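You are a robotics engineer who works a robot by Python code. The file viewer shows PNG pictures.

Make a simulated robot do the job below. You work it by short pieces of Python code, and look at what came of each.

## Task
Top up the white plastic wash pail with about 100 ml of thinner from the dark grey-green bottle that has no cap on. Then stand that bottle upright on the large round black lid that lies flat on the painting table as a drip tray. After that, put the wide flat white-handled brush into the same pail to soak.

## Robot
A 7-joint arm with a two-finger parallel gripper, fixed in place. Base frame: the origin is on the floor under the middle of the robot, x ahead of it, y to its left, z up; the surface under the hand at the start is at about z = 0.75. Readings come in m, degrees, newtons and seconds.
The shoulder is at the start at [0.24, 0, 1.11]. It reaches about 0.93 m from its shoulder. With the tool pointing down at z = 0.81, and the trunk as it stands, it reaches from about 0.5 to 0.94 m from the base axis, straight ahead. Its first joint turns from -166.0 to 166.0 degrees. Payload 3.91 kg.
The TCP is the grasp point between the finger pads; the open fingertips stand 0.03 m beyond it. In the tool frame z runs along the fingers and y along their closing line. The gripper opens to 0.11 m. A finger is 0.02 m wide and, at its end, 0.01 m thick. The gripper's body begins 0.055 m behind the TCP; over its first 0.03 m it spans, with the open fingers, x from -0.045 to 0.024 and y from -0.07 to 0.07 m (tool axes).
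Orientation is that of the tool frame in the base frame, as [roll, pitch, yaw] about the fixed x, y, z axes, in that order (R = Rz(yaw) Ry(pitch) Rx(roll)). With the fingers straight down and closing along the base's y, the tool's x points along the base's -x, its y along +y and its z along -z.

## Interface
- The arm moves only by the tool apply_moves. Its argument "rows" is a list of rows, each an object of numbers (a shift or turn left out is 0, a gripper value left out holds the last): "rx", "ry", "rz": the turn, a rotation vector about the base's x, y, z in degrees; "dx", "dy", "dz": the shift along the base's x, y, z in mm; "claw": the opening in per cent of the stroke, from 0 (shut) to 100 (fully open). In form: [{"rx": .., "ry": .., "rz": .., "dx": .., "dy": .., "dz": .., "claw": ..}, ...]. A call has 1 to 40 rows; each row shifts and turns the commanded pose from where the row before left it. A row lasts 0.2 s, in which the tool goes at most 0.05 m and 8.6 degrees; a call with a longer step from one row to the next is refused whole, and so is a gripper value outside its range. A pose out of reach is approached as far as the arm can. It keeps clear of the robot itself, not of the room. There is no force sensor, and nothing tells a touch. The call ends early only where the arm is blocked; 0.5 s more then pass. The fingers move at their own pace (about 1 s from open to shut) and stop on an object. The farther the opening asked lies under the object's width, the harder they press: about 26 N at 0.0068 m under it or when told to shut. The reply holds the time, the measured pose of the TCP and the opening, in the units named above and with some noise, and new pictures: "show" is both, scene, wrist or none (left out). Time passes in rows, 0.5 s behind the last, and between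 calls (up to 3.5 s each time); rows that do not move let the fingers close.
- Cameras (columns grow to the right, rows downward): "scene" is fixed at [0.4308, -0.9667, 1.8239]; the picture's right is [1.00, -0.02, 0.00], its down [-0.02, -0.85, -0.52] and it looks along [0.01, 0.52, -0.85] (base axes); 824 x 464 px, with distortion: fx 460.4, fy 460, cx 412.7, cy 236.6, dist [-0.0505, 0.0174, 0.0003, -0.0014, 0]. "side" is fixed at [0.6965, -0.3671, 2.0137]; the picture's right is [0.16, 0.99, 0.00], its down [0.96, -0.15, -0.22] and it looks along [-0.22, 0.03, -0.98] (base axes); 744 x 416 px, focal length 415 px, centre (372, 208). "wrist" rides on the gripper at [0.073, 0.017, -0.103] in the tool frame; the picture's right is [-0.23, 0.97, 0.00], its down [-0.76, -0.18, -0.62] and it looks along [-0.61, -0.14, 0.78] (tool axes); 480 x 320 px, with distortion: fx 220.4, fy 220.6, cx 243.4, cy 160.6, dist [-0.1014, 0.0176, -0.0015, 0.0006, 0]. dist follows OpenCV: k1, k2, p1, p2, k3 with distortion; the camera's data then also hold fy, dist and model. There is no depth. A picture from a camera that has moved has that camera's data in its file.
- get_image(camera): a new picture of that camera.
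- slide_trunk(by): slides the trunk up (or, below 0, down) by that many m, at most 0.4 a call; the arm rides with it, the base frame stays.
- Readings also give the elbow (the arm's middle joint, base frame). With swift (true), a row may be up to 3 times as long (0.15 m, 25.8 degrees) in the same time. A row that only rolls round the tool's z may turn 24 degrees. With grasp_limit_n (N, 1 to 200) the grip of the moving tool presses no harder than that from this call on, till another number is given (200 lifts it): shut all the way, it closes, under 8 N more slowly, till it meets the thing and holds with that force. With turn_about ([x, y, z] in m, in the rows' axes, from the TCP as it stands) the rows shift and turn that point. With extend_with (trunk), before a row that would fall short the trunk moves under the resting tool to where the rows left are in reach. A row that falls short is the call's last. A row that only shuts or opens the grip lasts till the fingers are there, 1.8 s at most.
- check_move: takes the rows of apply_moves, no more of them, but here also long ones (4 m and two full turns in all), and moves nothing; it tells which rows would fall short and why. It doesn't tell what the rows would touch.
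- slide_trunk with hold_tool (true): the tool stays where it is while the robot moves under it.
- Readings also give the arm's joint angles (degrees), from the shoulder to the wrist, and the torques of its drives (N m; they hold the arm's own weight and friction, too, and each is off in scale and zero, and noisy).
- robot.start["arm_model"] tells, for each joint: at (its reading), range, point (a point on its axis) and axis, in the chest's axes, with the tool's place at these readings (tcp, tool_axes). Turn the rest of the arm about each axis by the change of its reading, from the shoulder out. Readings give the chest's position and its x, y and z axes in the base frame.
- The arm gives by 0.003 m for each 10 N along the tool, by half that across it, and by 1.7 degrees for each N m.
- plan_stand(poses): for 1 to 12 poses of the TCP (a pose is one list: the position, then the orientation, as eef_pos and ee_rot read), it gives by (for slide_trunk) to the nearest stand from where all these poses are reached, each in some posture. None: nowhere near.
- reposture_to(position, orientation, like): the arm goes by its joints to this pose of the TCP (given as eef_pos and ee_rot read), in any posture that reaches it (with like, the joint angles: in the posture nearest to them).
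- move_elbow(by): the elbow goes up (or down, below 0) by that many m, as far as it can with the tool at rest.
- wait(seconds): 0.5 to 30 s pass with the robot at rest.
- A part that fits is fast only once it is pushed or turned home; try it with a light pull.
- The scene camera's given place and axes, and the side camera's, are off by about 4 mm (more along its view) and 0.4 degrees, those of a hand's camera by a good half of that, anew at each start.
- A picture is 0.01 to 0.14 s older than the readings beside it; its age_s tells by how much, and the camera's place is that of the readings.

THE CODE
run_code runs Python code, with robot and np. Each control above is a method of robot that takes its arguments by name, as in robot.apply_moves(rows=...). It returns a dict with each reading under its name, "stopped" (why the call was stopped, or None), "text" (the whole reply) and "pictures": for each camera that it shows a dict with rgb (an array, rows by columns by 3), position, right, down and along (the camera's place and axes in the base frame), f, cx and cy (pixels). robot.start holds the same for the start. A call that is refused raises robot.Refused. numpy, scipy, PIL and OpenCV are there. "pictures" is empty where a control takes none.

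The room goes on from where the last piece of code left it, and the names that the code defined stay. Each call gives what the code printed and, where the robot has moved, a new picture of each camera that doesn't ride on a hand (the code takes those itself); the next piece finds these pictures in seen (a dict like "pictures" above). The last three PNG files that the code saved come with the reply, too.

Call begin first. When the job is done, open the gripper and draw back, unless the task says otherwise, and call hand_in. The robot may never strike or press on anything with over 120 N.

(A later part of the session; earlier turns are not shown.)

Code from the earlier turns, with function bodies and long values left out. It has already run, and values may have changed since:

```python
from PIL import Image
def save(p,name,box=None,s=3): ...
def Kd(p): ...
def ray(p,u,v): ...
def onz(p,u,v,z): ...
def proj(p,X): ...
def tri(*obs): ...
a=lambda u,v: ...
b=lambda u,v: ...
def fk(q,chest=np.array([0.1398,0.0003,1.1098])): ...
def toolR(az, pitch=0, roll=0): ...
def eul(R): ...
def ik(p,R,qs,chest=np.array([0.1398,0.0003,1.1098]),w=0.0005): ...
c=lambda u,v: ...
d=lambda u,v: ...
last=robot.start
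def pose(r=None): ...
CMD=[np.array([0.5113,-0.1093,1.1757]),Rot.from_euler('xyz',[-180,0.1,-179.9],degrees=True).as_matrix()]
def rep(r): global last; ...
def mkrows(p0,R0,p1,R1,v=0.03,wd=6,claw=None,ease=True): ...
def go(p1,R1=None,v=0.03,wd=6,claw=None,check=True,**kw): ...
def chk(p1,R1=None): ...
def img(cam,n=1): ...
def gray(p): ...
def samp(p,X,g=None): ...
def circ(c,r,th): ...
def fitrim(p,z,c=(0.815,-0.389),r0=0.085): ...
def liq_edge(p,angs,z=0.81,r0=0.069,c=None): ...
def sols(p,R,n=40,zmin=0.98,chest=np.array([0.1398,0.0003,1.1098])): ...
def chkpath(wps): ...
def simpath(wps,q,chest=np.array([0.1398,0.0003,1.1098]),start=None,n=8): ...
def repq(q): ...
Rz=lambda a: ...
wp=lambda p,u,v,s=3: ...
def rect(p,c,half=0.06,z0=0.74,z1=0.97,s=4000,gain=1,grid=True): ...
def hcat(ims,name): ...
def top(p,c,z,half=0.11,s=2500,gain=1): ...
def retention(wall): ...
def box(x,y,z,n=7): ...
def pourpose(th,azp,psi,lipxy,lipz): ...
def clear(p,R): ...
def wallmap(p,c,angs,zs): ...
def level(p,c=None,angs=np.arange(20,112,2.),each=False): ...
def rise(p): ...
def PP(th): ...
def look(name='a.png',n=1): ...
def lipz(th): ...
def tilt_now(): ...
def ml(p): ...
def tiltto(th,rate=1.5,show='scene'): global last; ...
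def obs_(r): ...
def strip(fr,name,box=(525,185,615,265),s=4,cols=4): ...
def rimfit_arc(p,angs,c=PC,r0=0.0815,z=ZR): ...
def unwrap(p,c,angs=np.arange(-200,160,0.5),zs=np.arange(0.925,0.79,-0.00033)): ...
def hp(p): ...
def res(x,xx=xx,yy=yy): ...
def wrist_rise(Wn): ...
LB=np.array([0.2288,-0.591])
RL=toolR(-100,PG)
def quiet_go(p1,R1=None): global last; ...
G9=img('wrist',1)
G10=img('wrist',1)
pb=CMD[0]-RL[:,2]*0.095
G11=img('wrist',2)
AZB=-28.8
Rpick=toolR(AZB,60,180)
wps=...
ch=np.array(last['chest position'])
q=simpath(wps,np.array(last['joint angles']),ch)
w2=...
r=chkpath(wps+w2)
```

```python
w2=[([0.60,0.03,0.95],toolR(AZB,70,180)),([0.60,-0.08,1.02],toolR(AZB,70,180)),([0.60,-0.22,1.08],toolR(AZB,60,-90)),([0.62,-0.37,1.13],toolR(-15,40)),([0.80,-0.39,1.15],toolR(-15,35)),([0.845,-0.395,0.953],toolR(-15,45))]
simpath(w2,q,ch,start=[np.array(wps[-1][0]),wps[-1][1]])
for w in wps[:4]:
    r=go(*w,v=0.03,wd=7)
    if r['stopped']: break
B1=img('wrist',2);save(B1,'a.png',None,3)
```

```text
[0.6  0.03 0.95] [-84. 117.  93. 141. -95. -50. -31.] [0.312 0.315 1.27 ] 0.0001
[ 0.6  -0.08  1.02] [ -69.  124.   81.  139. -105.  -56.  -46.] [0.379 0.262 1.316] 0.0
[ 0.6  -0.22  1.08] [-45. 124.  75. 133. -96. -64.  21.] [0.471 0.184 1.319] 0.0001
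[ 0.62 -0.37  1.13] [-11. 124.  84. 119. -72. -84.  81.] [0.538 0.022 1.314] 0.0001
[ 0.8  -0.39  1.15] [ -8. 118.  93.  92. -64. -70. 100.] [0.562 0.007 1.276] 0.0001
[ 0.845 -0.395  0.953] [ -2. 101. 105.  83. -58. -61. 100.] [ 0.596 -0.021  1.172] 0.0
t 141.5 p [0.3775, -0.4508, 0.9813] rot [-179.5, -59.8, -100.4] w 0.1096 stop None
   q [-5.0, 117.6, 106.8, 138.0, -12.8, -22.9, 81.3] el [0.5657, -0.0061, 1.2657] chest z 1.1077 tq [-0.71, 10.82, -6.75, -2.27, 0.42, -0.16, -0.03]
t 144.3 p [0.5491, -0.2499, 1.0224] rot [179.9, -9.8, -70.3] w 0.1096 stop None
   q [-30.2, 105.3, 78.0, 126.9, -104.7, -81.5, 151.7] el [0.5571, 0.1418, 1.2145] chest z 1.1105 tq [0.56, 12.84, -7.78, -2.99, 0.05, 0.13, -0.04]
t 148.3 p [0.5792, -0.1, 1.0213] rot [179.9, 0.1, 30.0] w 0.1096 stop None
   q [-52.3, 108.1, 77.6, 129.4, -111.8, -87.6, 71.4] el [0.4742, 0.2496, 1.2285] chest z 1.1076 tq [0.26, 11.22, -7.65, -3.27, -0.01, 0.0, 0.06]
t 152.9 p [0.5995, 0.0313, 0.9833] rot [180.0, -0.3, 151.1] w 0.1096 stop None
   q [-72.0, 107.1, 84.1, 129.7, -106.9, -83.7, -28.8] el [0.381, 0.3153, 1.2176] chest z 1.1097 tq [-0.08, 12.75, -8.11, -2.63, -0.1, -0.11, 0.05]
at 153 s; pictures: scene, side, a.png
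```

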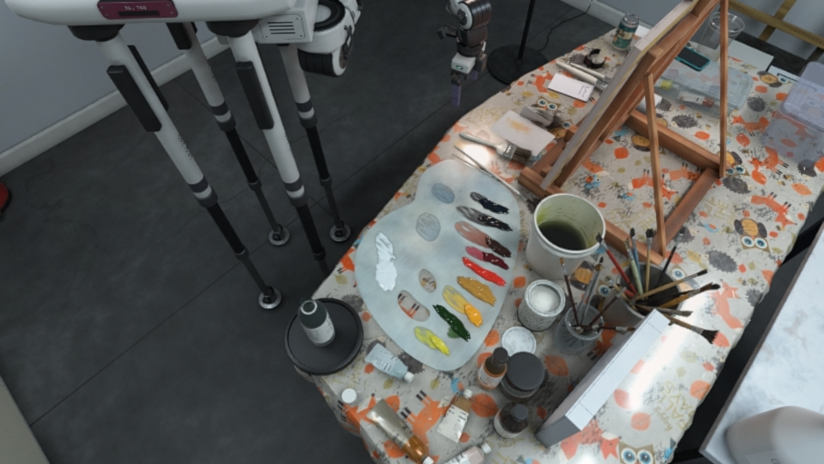

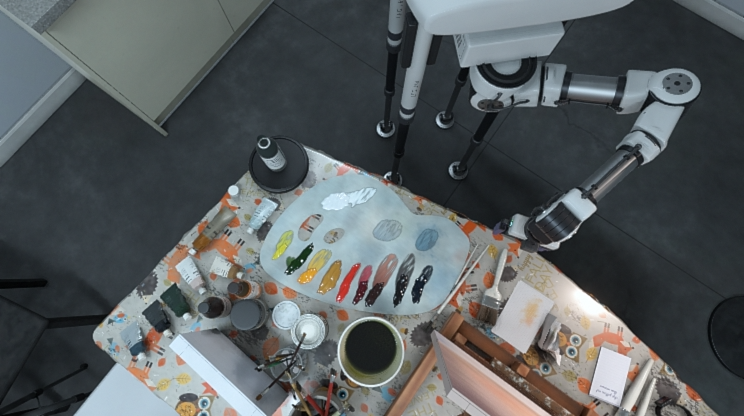

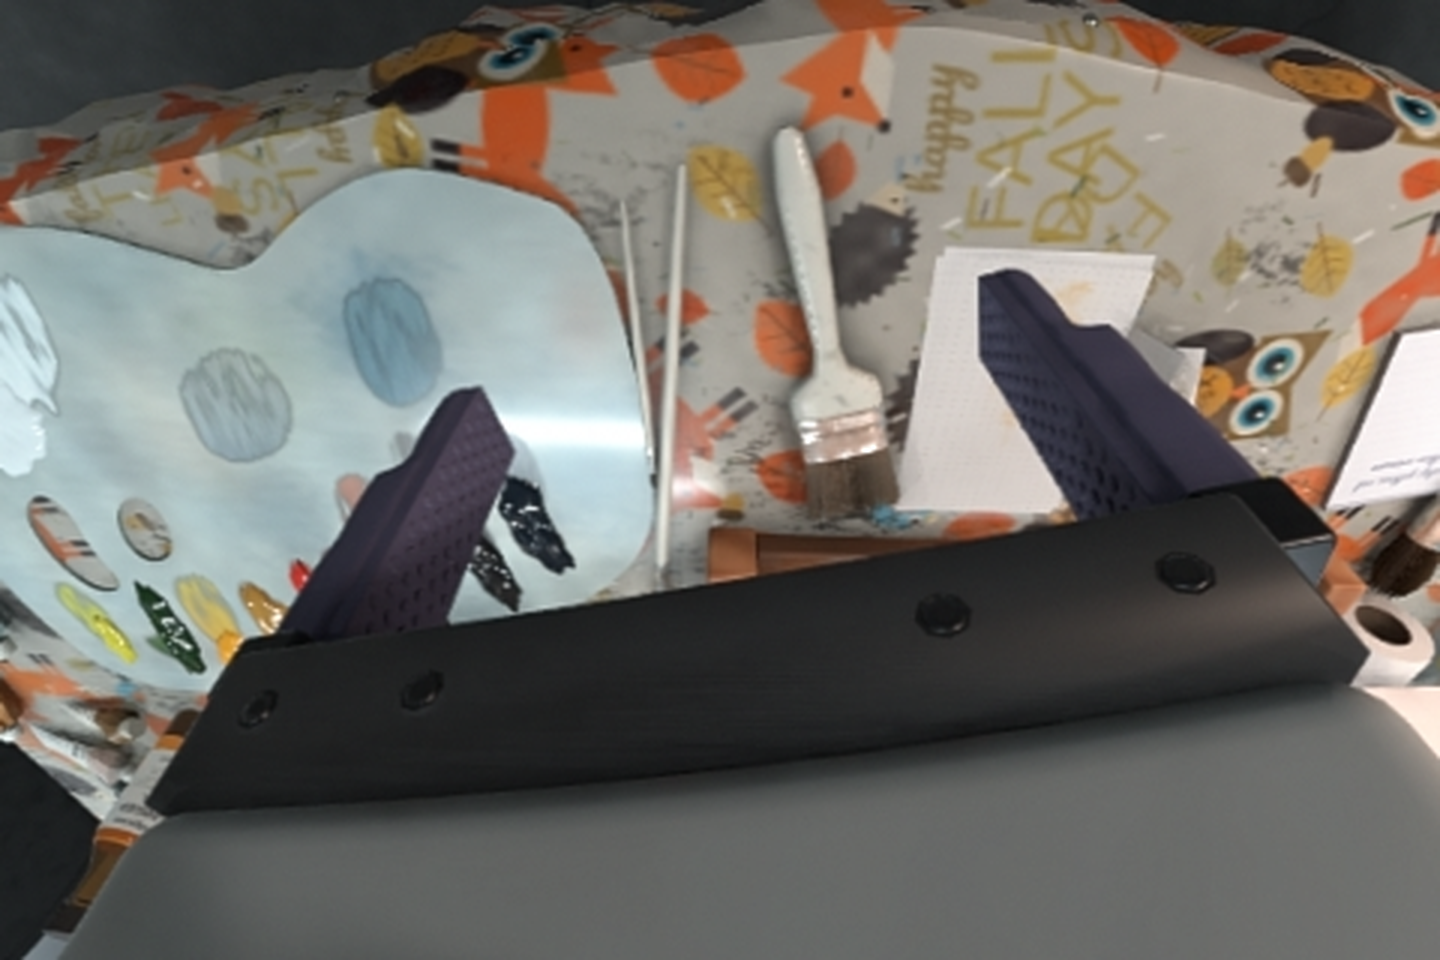

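```python
go([0.645,0.11,0.88],toolR(151.2,90));B2=img('wrist',2);save(B2,'a.png',None,3)
go([0.57,-0.02,0.86],toolR(151.2,90));B3=img('wrist',2);save(B3,'b.png',None,3)
hcat([top(p,(0.66,0.03),0.758,half=0.08,s=3200) for p in (B1,B2,B3)],'c.png')
```

```text
t 154.8 p [0.6436, 0.1099, 0.8825] rot [-180.0, -0.2, 150.9] w 0.1096 stop None
   q [-74.4, 99.7, 98.3, 120.4, -94.3, -78.2, -15.8] el [0.3696, 0.334, 1.1571] chest z 1.1033 tq [0.79, 13.83, -8.43, -1.22, 0.04, 0.07, 0.0]
t 156.9 p [0.57, -0.0208, 0.8609] rot [180.0, -0.2, 151.1] w 0.1096 stop None
   q [-63.3, 98.3, 100.8, 136.5, -88.0, -76.8, -43.8] el [0.4326, 0.3039, 1.1533] chest z 1.1054 tq [-0.2, 11.91, -7.63, -0.28, 0.0, -0.09, 0.06]
at 157 s; pictures: scene, side, a.png, b.png, c.png
```

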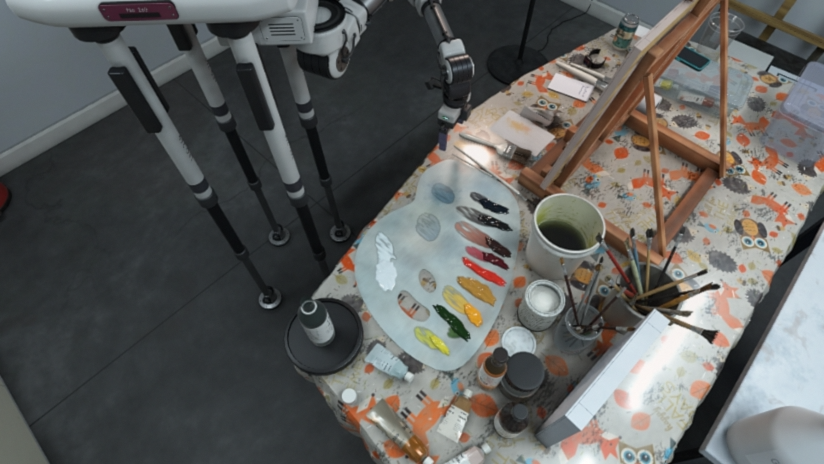

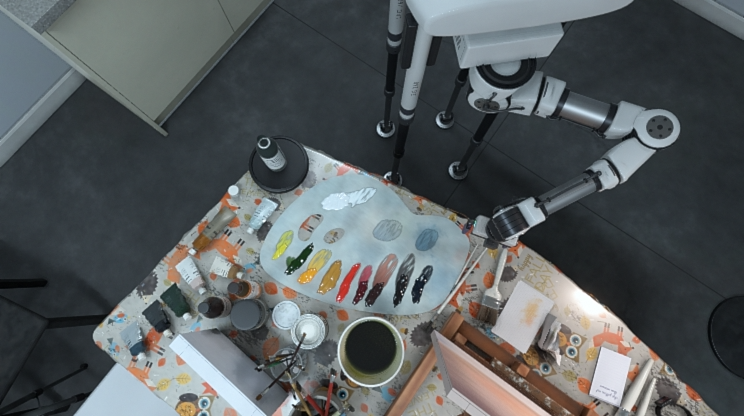

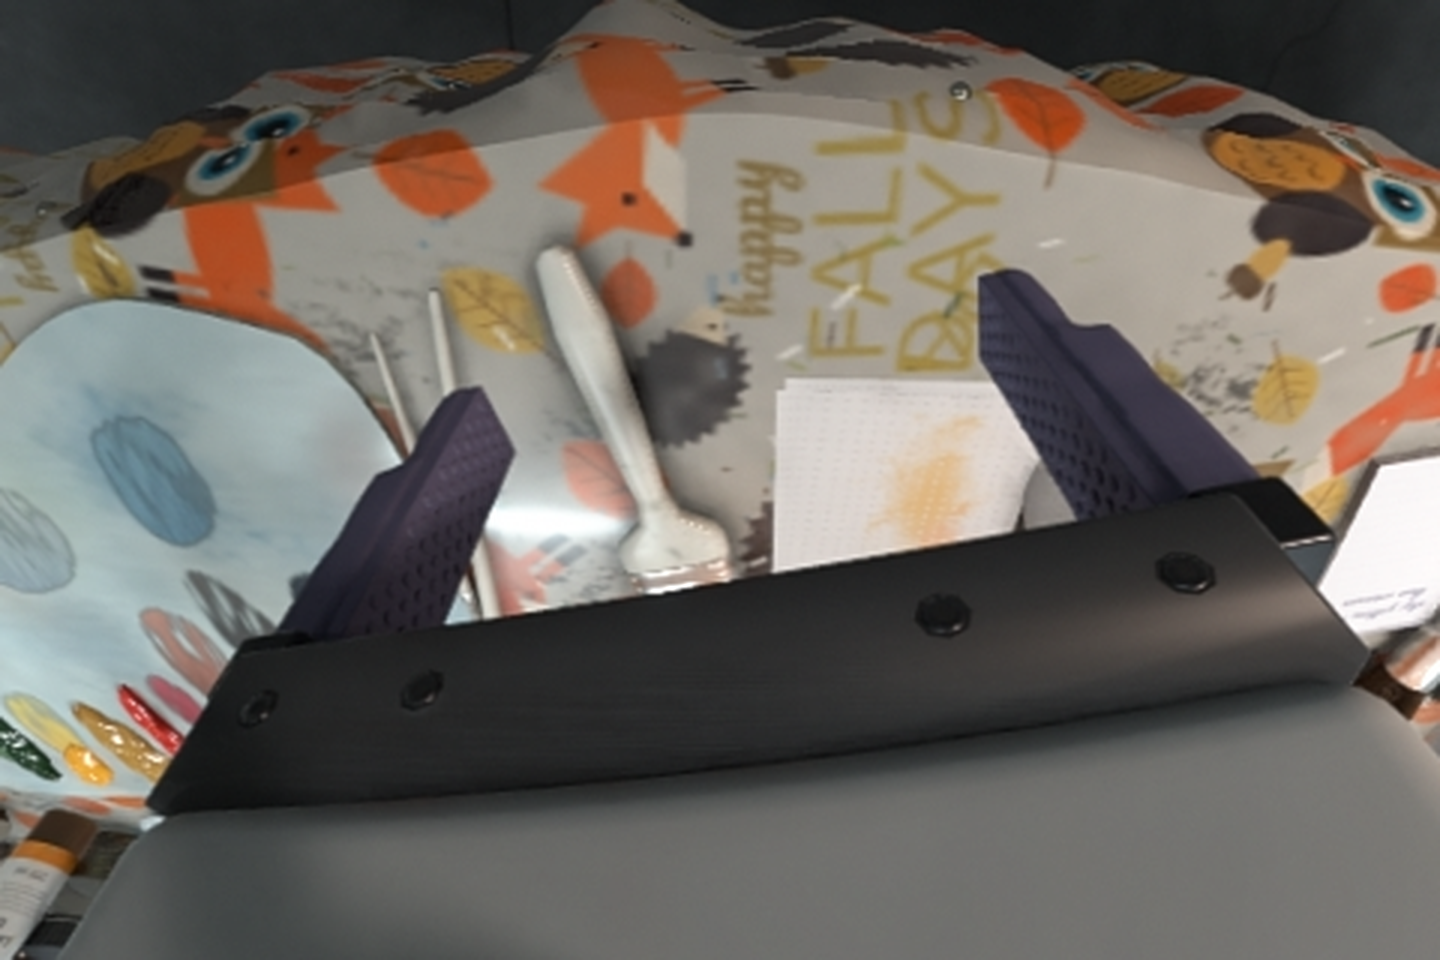

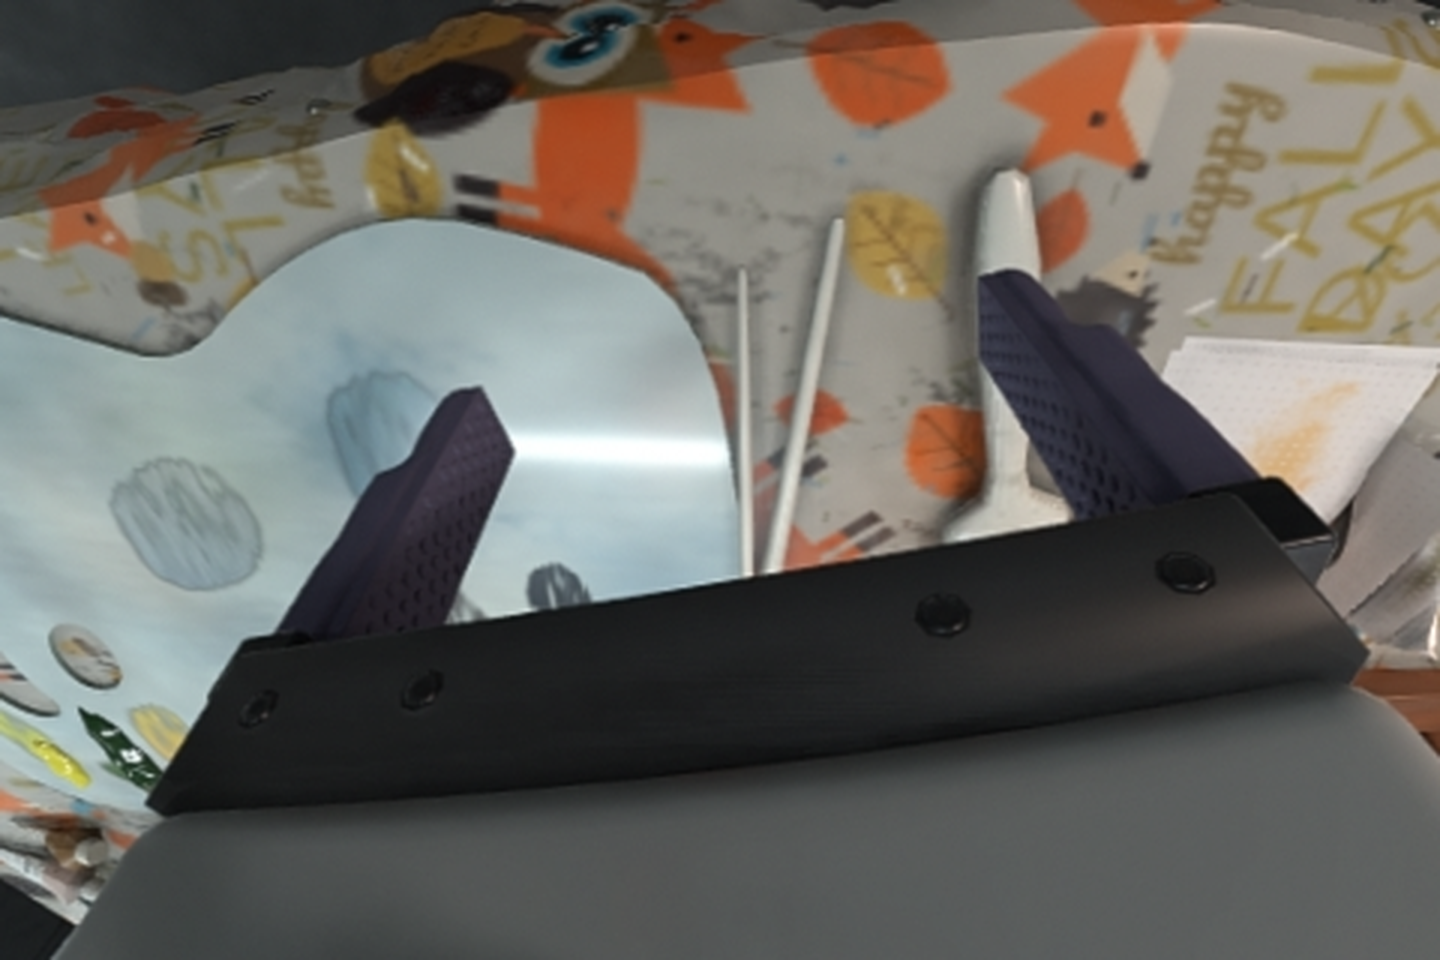

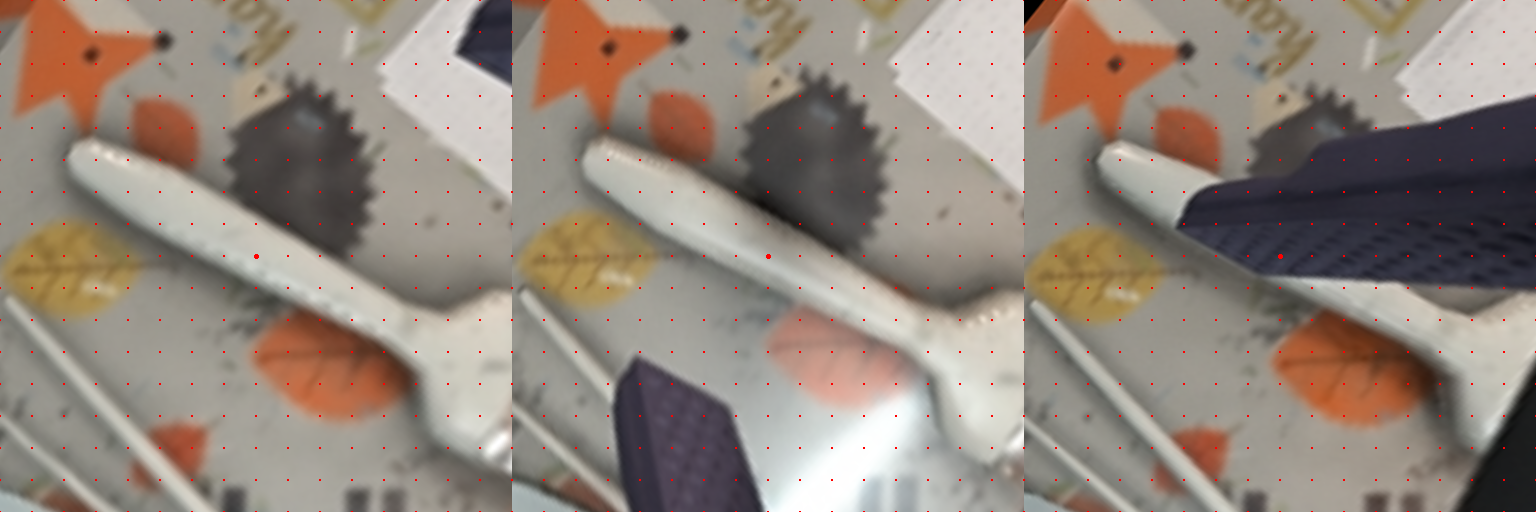

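```python
np.set_printoptions(precision=4,suppress=True,linewidth=170)
print('eye',tri(wp(B1,847,92),wp(B2,628,199),wp(B3,1098,119)))
print('nose',tri(wp(B1,884,126),wp(B2,684,239),wp(B3,1139,171)))
print('end',tri(wp(B1,789,128),wp(B2,553,248),wp(B3,1008,170)))
print('neck',tri(wp(B1,830,362),wp(B2,659,507),wp(B3,1008,482)))
print('tips',onz(B1,853,510,0.757))
HB=np.array([np.cos(np.radians(AZB)),np.sin(np.radians(AZB)),0])
HE=np.array([0.6035,0.0615,0.757])
GP=HE+HB*0.042
ZT=0.750
# TCP so that the lowest finger corner stays 2.5 mm above the cloth
zt=ZT+0.0025+0.03*np.sin(np.radians(60))+0.01*np.cos(np.radians(60))
PB=GP-Rpick[:,2]*0.026;PB[2]=zt;print(GP,PB)
wps=[(PB+[0,0,0.07],Rpick),(PB+[0,0,0.025],Rpick)]
simpath(wps+[(PB,Rpick)],np.array(last['joint angles']),np.array(last['chest position']));r=chkpath(wps+[(PB,Rpick)])
if 'would fall short' not in r:
    go(*wps[0],claw=42,wd=5);go(*wps[1],v=0.015)
    B4=img('wrist',2);save(B4,'a.png',None,3)
```

```text
eye (array([0.6107, 0.0928, 0.7513]), [0.001, 0.0002, 0.0011])
nose (array([0.6338, 0.097 , 0.7504]), [0.001, 0.0002, 0.0012])
end (array([0.6037, 0.0634, 0.7575]), [0.0009, 0.0001, 0.0009])
neck (array([0.7112, 0.0056, 0.7575]), [0.0001, 0.0007, 0.0007])
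tips [-3.0952 -0.8948  0.757 ]
[0.6403 0.0413 0.757 ] [0.6289 0.0475 0.7835]
[0.6289 0.0475 0.8535] [-86.  90. 104. 138. -65. -54. -30.] [0.2968 0.3575 1.0963] 0.0001
[0.6289 0.0475 0.8085] [-86.  86. 111. 136. -57. -52. -30.] [0.2986 0.3551 1.0658] 0.0
[0.6289 0.0475 0.7835] [-86.  83. 114. 134. -53. -51. -30.] [0.2989 0.3528 1.0488] 0.0
every row is in reach
t 159.2 p [0.6274, 0.0484, 0.8563] rot [179.9, 30.0, 150.8] w 0.0464 stop None
   q [-87.0, 89.9, 103.3, 138.4, -65.8, -54.1, -28.5] el [0.2938, 0.3585, 1.0952] chest z 1.1029 tq [0.28, 11.34, -7.63, 1.35, 0.27, 0.56, 0.01]
t 160.9 p [0.6271, 0.0475, 0.8113] rot [179.9, 30.0, 150.8] w 0.0464 stop None
   q [-86.3, 85.7, 110.0, 136.2, -58.0, -52.4, -29.1] el [0.2952, 0.3552, 1.0654] chest z 1.1038 tq [-0.14, 11.61, -7.76, 1.9, 0.27, 0.54, 0.02]
at 161 s; pictures: scene, side, a.png
```

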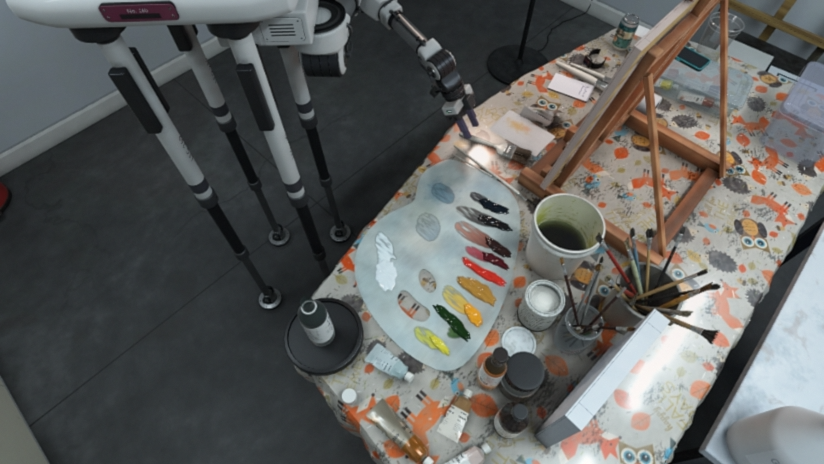

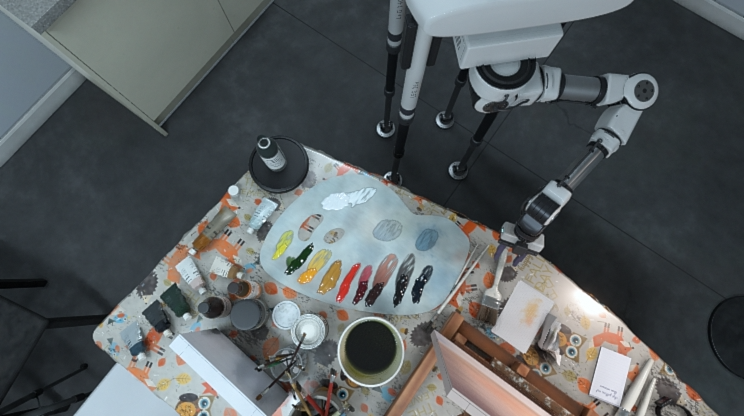

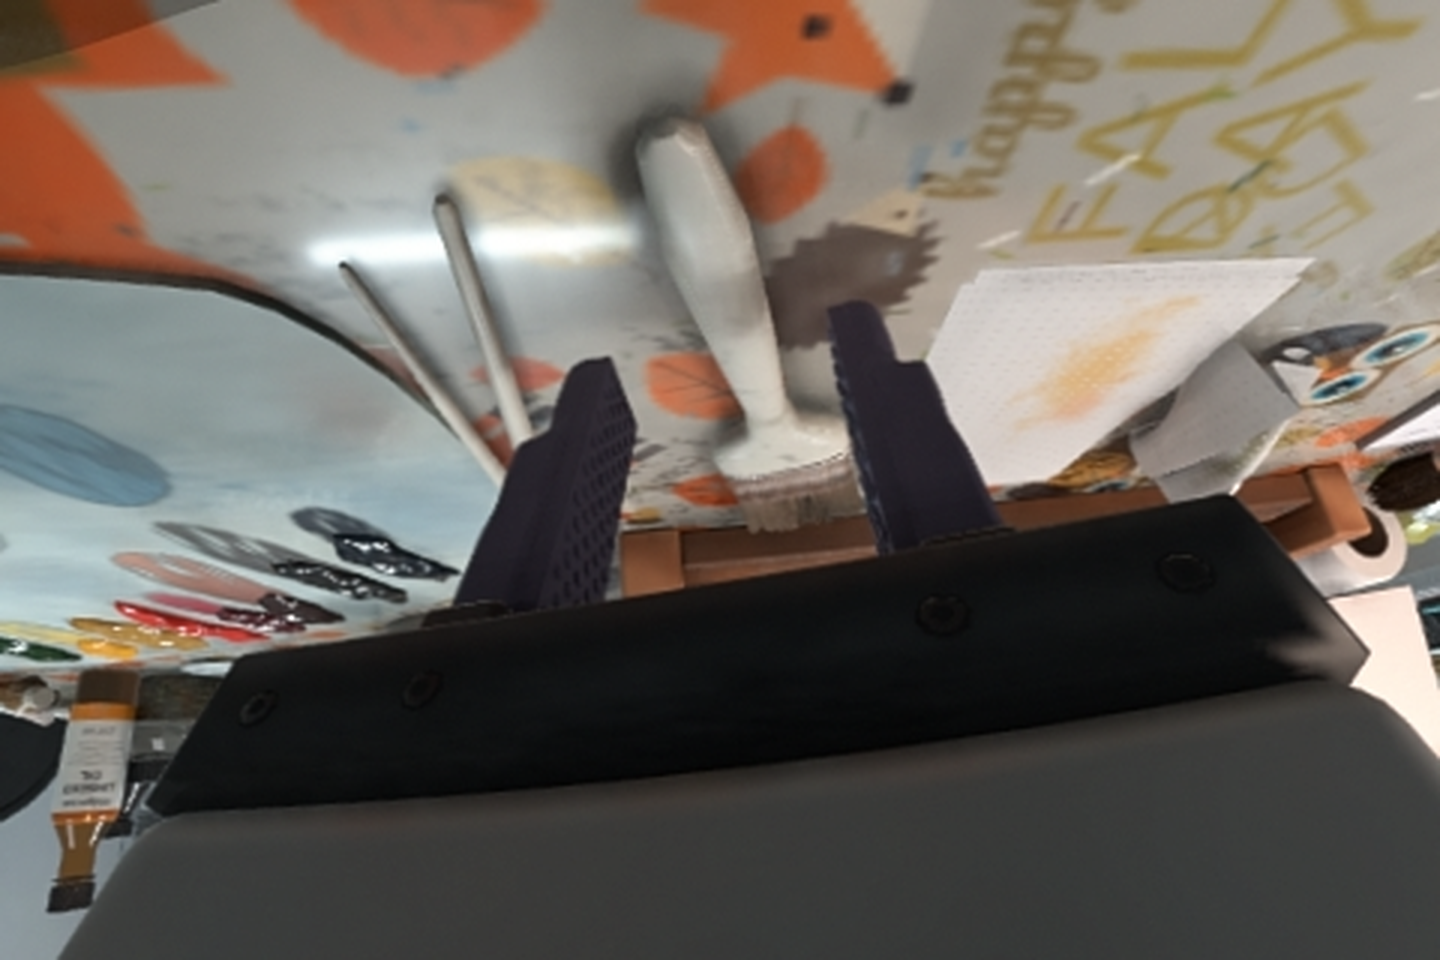

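```python
off=pose()[0]-CMD[0];print(off)
tgt=PB+[0.0004,0.0008,0]-off
base=None
for z in (0.795,0.789,0.786,0.784,0.7825):
    r=quiet_go([tgt[0],tgt[1],z-off[2]]);tq=np.array(r['joint torques']);print(z,r['eef_pos'],tq)
    if base is None: base=tq
    if tq[1]<base[1]-1.8 or abs(tq[5]-base[5])>0.35: print('touch');break
B5=img('wrist',2);save(B5,'a.png',None,2.5)
```

```text
[-0.0018 -0.      0.0028]
0.795 [0.632, 0.0498, 0.7944] [ 0.15 11.69 -7.73  2.3   0.2   0.53  0.04]
0.789 [0.6312, 0.0493, 0.789] [ 0.03 11.46 -7.55  1.99  0.28  0.56  0.03]
0.786 [0.6313, 0.0502, 0.7859] [-0.23 11.43 -7.67  2.83  0.29  0.56 -0.02]
0.784 [0.631, 0.0498, 0.7829] [ 0.2  11.85 -7.59  2.44  0.29  0.4  -0.01]
0.7825 [0.6307, 0.0487, 0.7822] [-0.1  11.44 -7.51  2.3   0.26  0.53  0.05]
at 164 s; pictures: scene, side, a.png
```

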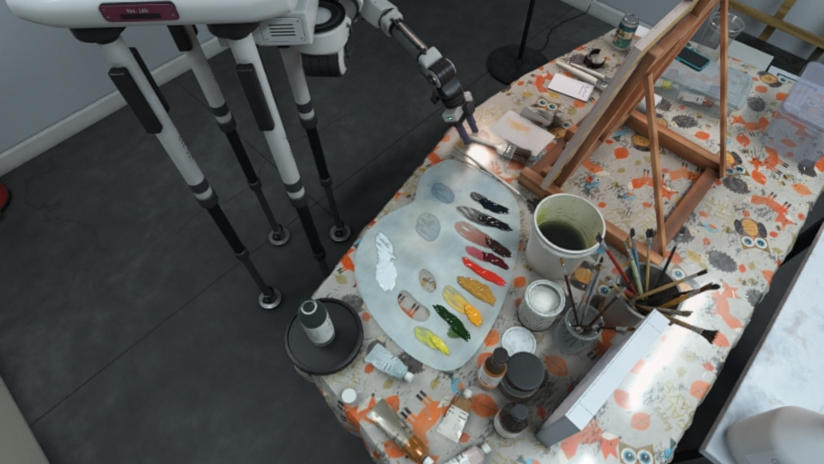

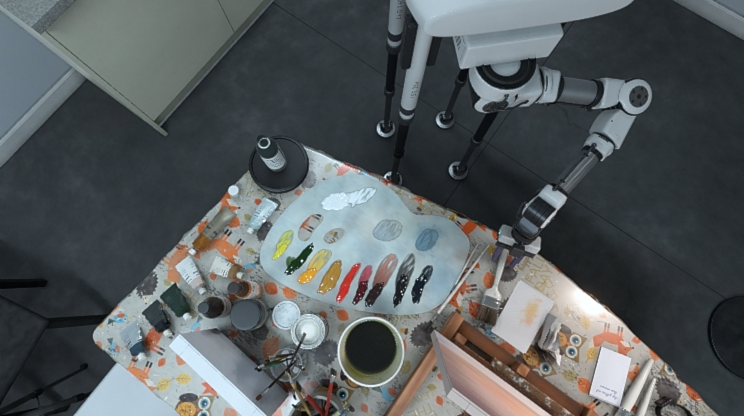

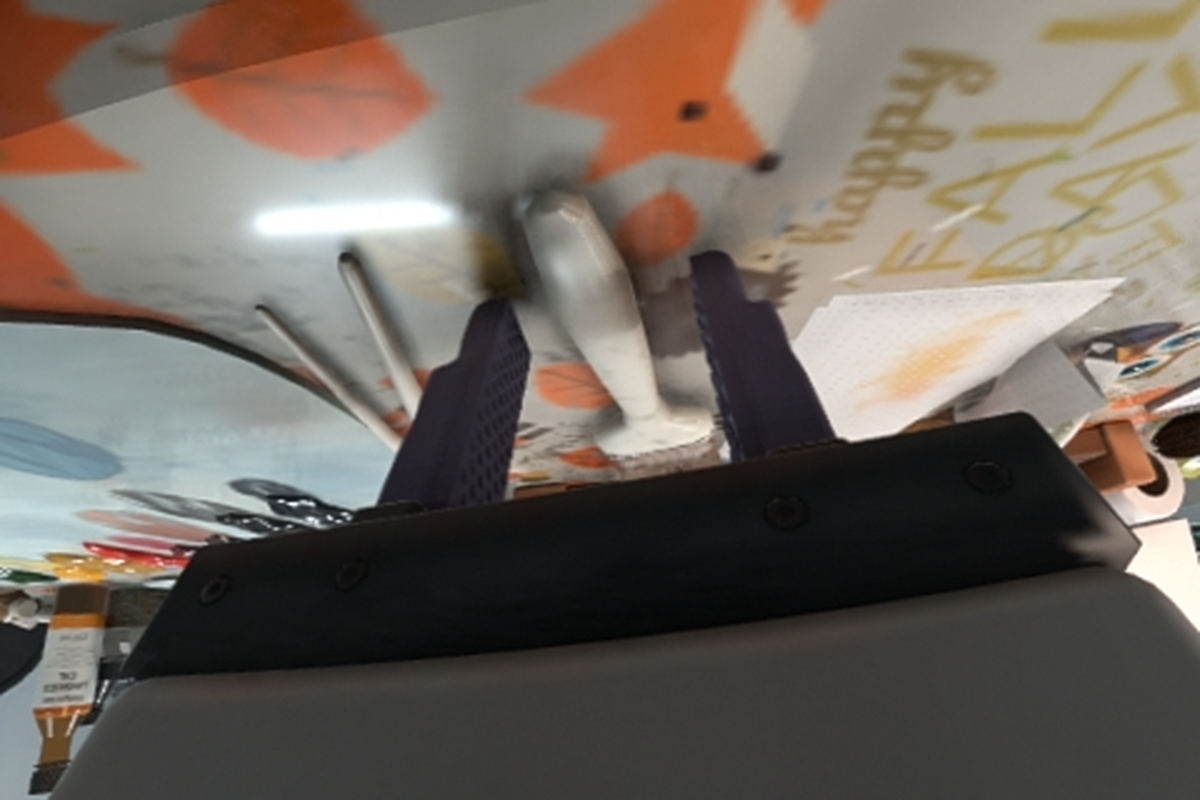

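```python
r=quiet_go(CMD[0]-Rpick[:,1]*0.002+[0,0,-0.0005]);print(r['eef_pos'],r['joint torques'])
rep(robot.apply_moves(rows=[dict(claw=26),dict(claw=26),dict(claw=0),dict(claw=0)],grasp_limit_n=200))
pose_b=pose()
B6=img('wrist',1)
go(CMD[0]+[0,0,0.03],v=0.008)
B7=img('wrist',1)
hcat([Image.fromarray(p['rgb']).crop((120,40,360,240)).resize((720,600),Image.LANCZOS) for p in (B6,B7)],'a.png')
save(img('scene',1),'b.png',(420,60,580,200),5)
```

```text
[0.6286, 0.0477, 0.7818] [0.37, 11.58, -7.7, 2.34, 0.26, 0.42, 0.01]
t 166.4 p [0.6287, 0.0477, 0.7817] rot [179.8, 30.1, 150.8] w 0.0195 stop None
   q [-85.9, 82.6, 113.7, 133.9, -53.5, -51.4, -28.9] el [0.2948, 0.3535, 1.0433] chest z 1.1038 tq [0.04, 11.69, -7.59, 2.6, 0.24, 0.5, 0.0]
t 168.1 p [0.6305, 0.0464, 0.8104] rot [180.0, 29.9, 150.7] w 0.0195 stop None
   q [-86.2, 85.2, 109.7, 136.0, -58.0, -53.0, -28.9] el [0.2955, 0.3542, 1.0631] chest z 1.1038 tq [-0.25, 12.28, -8.33, 2.54, 0.18, 0.54, 0.1]
at 168 s; pictures: scene, side, a.png, b.png
```

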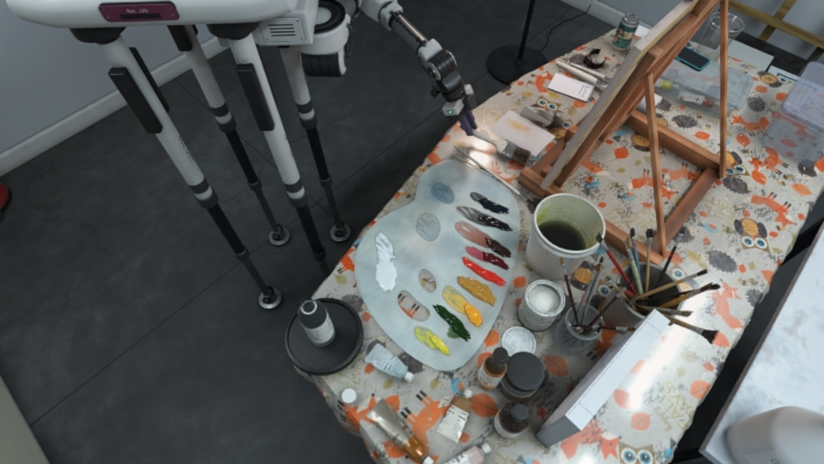

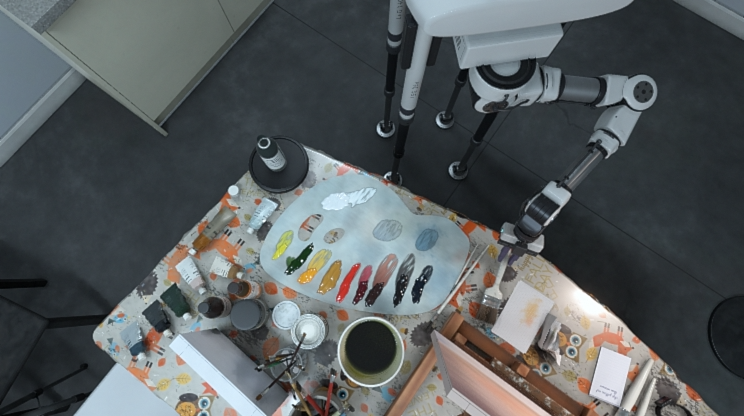

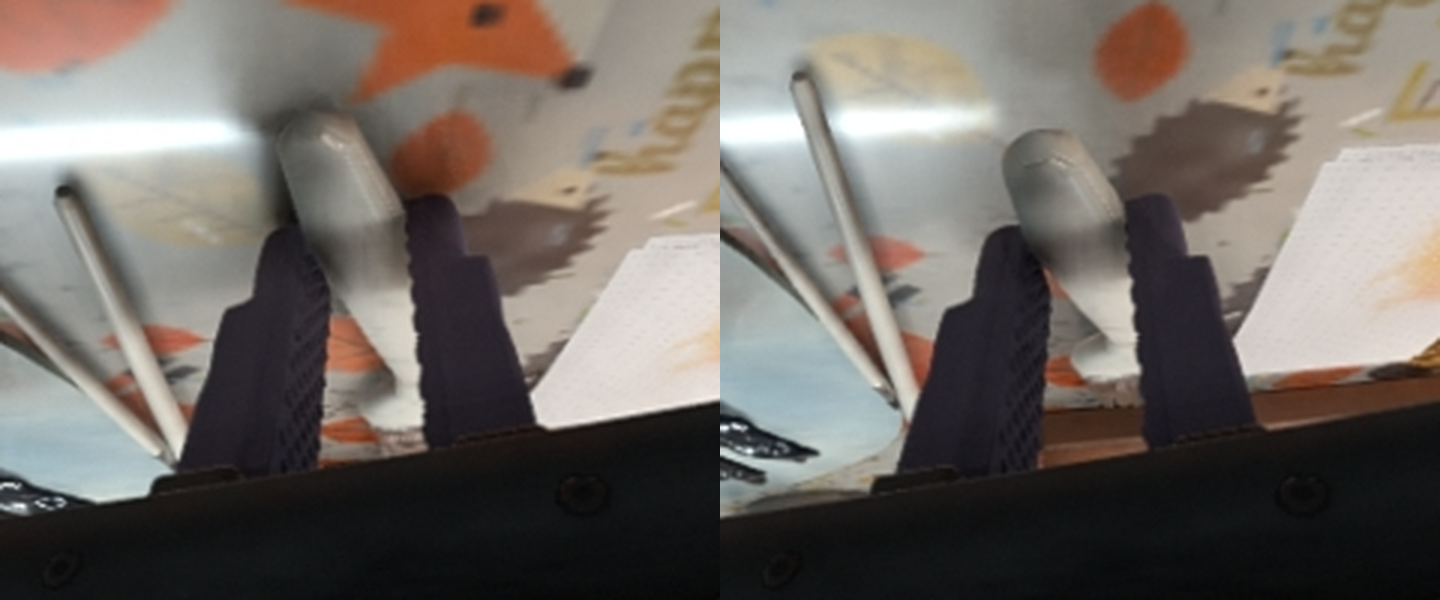

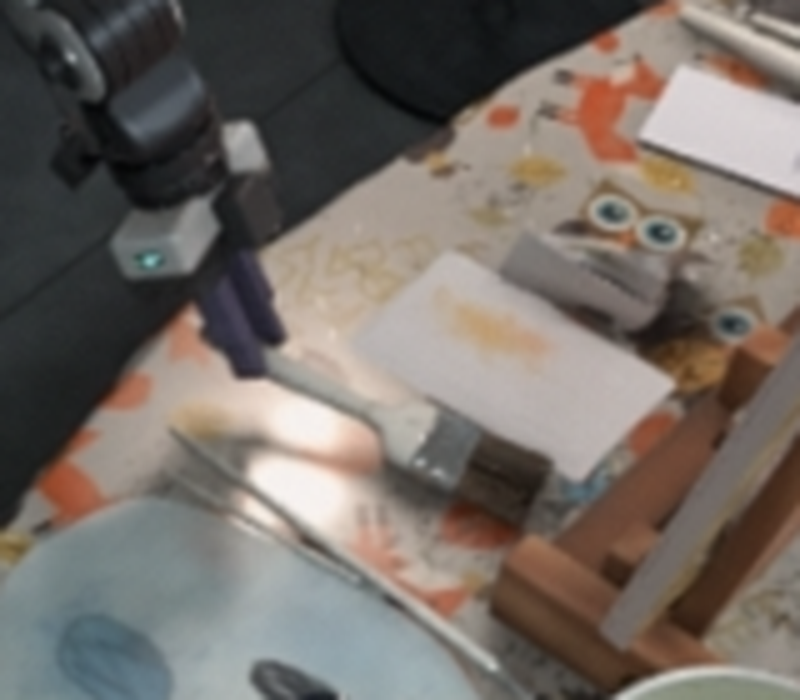

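```python
CT=np.array([0,0,0.0275])   # contact point in the tool frame
C0=pose_b[0]+pose_b[1]@CT
def arcpose(phi,pitch):
    R=toolR(AZB,pitch,180);f=np.radians(phi)
    C=C0+HB*0.185*(1-np.cos(f))*0.7+[0,0,0.185*np.sin(f)]
    return C-R@CT,R
wps=[arcpose(20,71),arcpose(30,81),arcpose(39,90)]
simpath(wps,np.array(last['joint angles']),np.array(last['chest position']));r=chkpath(wps)
for w in wps: go(*w,v=0.01,wd=3)
def lookb():
    s_=img('scene',1);d_=img('side',1);w_=img('wrist',1)
    p_=pose()[0]-[0,0,0.05];u=proj(s_,p_)[0].astype(int);v=proj(d_,p_)[0].astype(int)
    bs=(u[0]-70,u[1]-70,u[0]+90,u[1]+90);bd=(v[0]-80,v[1]-70,v[0]+80,v[1]+90)
    hcat([Image.fromarray(s_['rgb']).crop(bs).resize((800,800),Image.LANCZOS),Image.fromarray(d_['rgb']).crop(bd).resize((800,800),Image.LANCZOS)],'a.png');save(w_,'b.png',None,2)
    return (lambda x,y:(s_,bs[0]+(x+.5)/5-.5,bs[1]+(y+.5)/5-.5)),(lambda x,y:(d_,bd[0]+(x-800+.5)/5-.5,bd[1]+(y+.5)/5-.5)),w_
fs,fd,wb=lookb()
```

```text
[0.6398 0.0416 0.8472] [-78.  92. 102. 132. -74. -63. -30.] [0.3512 0.3445 1.1092] 0.0
[0.6522 0.0348 0.8776] [-70.  97.  97. 126. -87. -72. -28.] [0.3963 0.3243 1.1423] 0.0
[0.6661 0.0272 0.9018] [-63. 100.  96. 119. -96. -80. -26.] [0.4346 0.2993 1.1638] 0.0
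every row is in reach
t 169.9 p [0.6379, 0.0437, 0.8507] rot [-179.7, 19.1, 151.0] w 0.0195 stop None
   q [-78.0, 94.2, 100.9, 132.9, -76.5, -62.1, -28.9] el [0.3467, 0.3445, 1.118] chest z 1.0958 tq [-0.14, 12.4, -8.19, 0.15, 0.14, 0.26, 0.04]
!! off (np.float64(0.004504975025987599), np.float64(0.42328131123539237)) time: 169.9
eef_pos: [0.6379, 0.0437, 0.8507]
ee_rot: [-179.7, 19.1, 151.0]
width: 0.0195
joint angles: [-78.0, 94.2, 100.9, 132.9, -76.5, -62.1, -28.9]
joint torques: [-0.14, 12.4, -8.19, 0.15, 0.14, 0.26, 0.04]
elbow: [0.3467, 0.3445, 1.118]
joints allow a turn about the tool's z of: [210.0, -150.0]
trunk travel left (down, up): [-0.619, 0.064]
chest position: [0.1398, 0.0013, 1.0958]
chest axes: [[1.0, 0.0, 0.0002], [0.0, 1.0, 0.0], [-0.0002, 0.0, 1.0]]
t 171.6 p [0.6506, 0.0362, 0.8795] rot [-179.9, 9.2, 150.9] w 0.0195 stop None
   q [-70.2, 98.6, 96.5, 126.5, -88.8, -71.5, -27.6] el [0.3939, 0.3233, 1.1461] chest z 1.0958 tq [-0.23, 12.97, -8.6, -0.77, -0.03, 0.03, 0.06]
t 173.3 p [0.6656, 0.0276, 0.9045] rot [179.9, 0.0, 150.9] w 0.0195 stop None
   q [-62.9, 102.2, 95.0, 119.0, -98.3, -79.8, -25.8] el [0.431, 0.2985, 1.17] chest z 1.0958 tq [-0.37, 14.49, -8.61, -1.27, 0.06, -0.01, 0.03]
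at 173 s; pictures: scene, side, a.png, b.png
```

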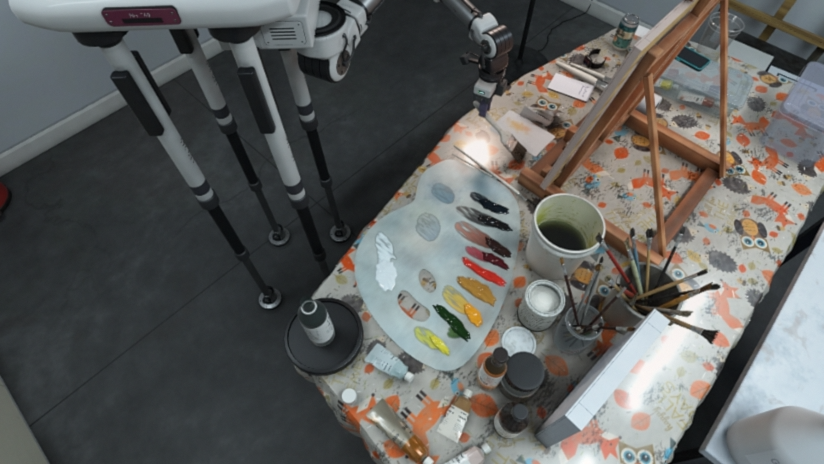

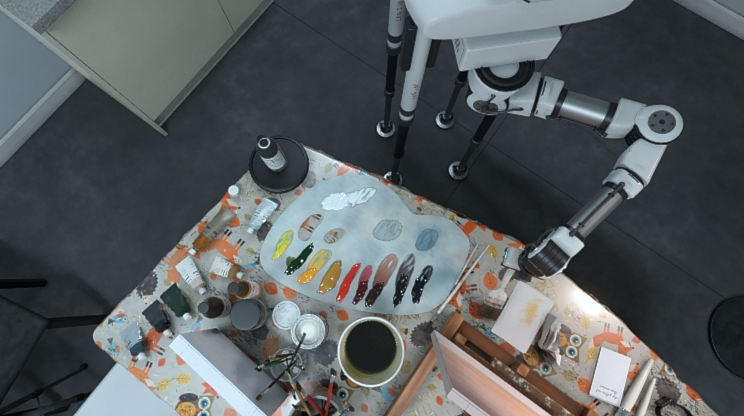

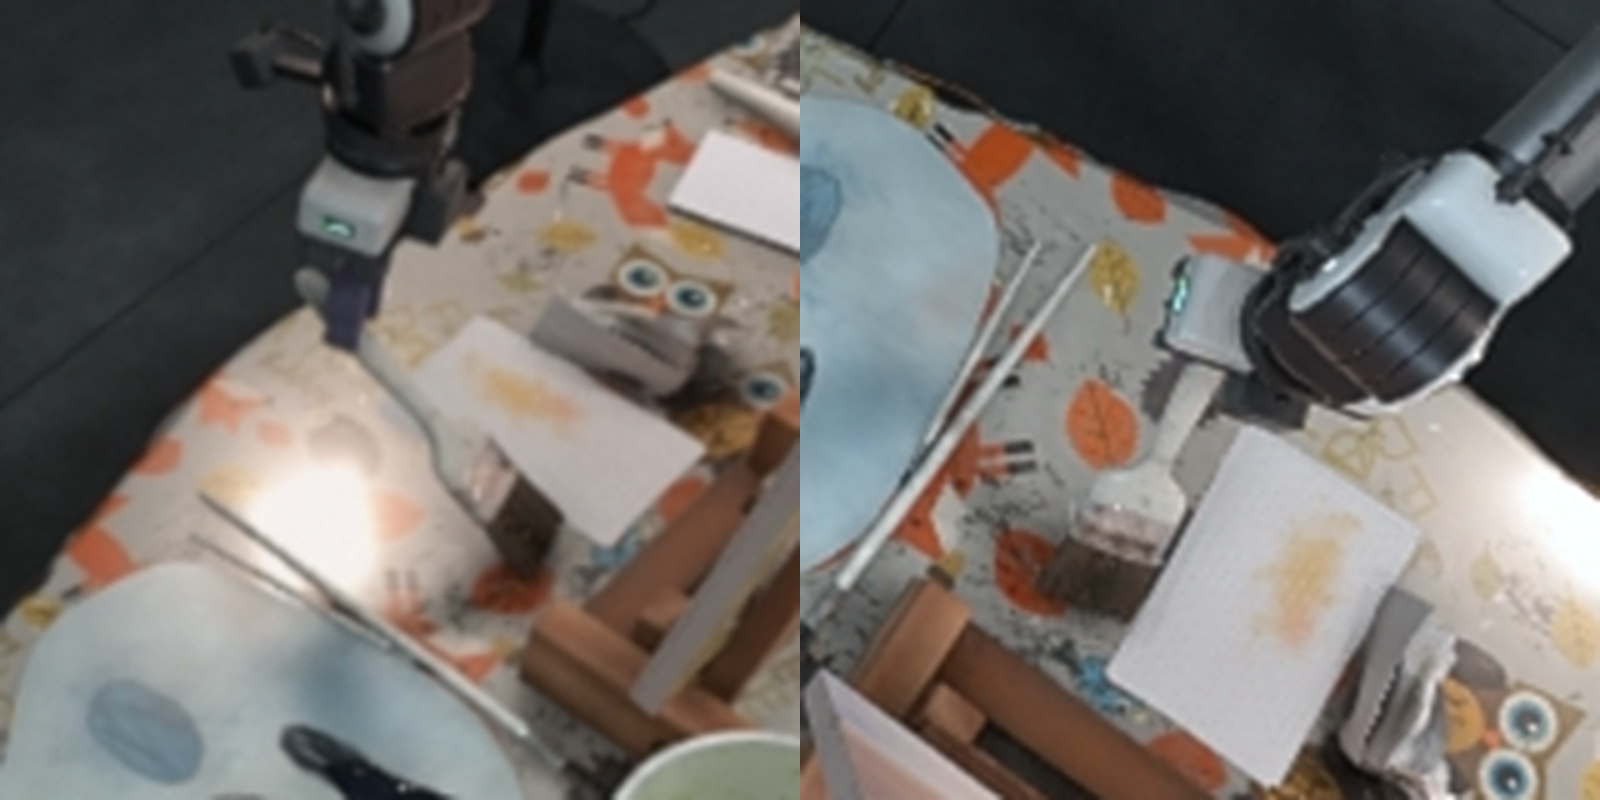

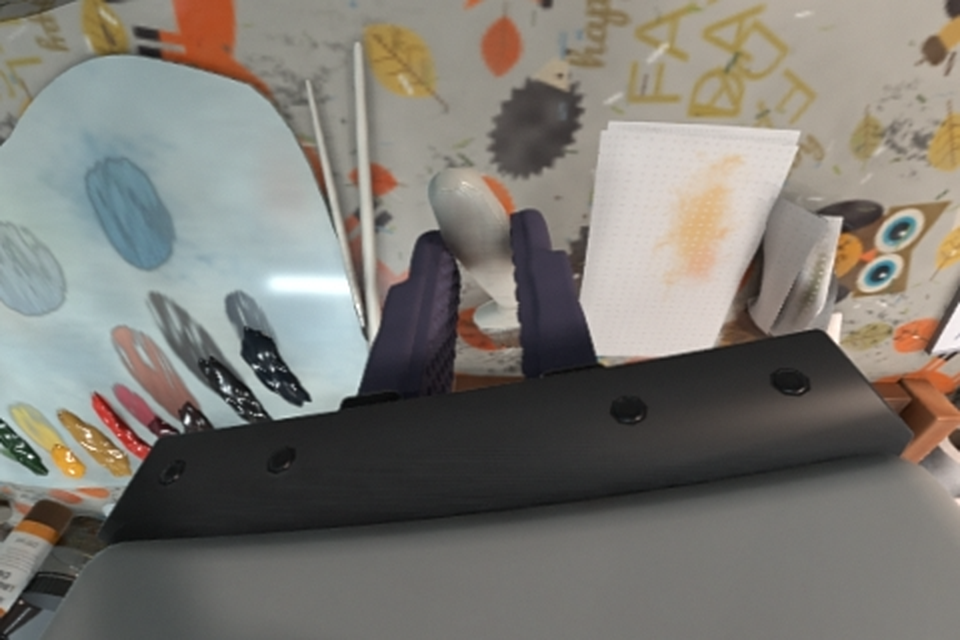

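```python
print(tri(fs(545,552),fd(1088,605)))
for ph in (48,56,64): go(*arcpose(ph,90),v=0.008)
fs,fd,wb=lookb()
```

```text
(array([ 0.7921, -0.0375,  0.7492]), [0.0019, 0.0019])
t 175.0 p [0.6778, 0.0191, 0.9265] rot [180.0, -0.1, 150.9] w 0.0195 stop None
   q [-61.0, 103.1, 92.7, 116.4, -100.7, -81.9, -25.2] el [0.4424, 0.292, 1.1752] chest z 1.0958 tq [0.05, 14.76, -8.99, -1.93, 0.04, -0.04, -0.02]
t 176.5 p [0.6901, 0.0129, 0.9406] rot [180.0, -0.1, 151.0] w 0.0195 stop None
   q [-59.0, 104.4, 91.6, 113.7, -102.6, -83.0, -24.6] el [0.4491, 0.2816, 1.1813] chest z 1.0957 tq [0.27, 15.14, -9.15, -2.32, 0.01, 0.0, -0.01]
t 178.1 p [0.7022, 0.0067, 0.9555] rot [180.0, -0.1, 151.0] w 0.0195 stop None
   q [-56.9, 104.8, 90.5, 110.6, -103.7, -84.4, -23.9] el [0.4605, 0.2722, 1.1869] chest z 1.0957 tq [0.08, 15.44, -9.37, -2.45, -0.03, -0.01, 0.04]
!! off (np.float64(0.004516802893479859), np.float64(0.22360677504514292)) time: 178.1
eef_pos: [0.7022, 0.0067, 0.9555]
ee_rot: [180.0, -0.1, 151.0]
width: 0.0195
joint angles: [-56.9, 104.8, 90.5, 110.6, -103.7, -84.4, -23.9]
joint torques: [0.08, 15.44, -9.37, -2.45, -0.03, -0.01, 0.04]
elbow: [0.4605, 0.2722, 1.1869]
joints allow a turn about the tool's z of: [190.0, -150.0]
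trunk travel left (down, up): [-0.61, 0.072]
chest position: [0.14, 0.0013, 1.0957]
chest axes: [[1.0, 0.0, 0.0], [0.0, 1.0, 0.0], [0.0, 0.0, 1.0]]
at 178 s; pictures: scene, side, a.png, b.png
```

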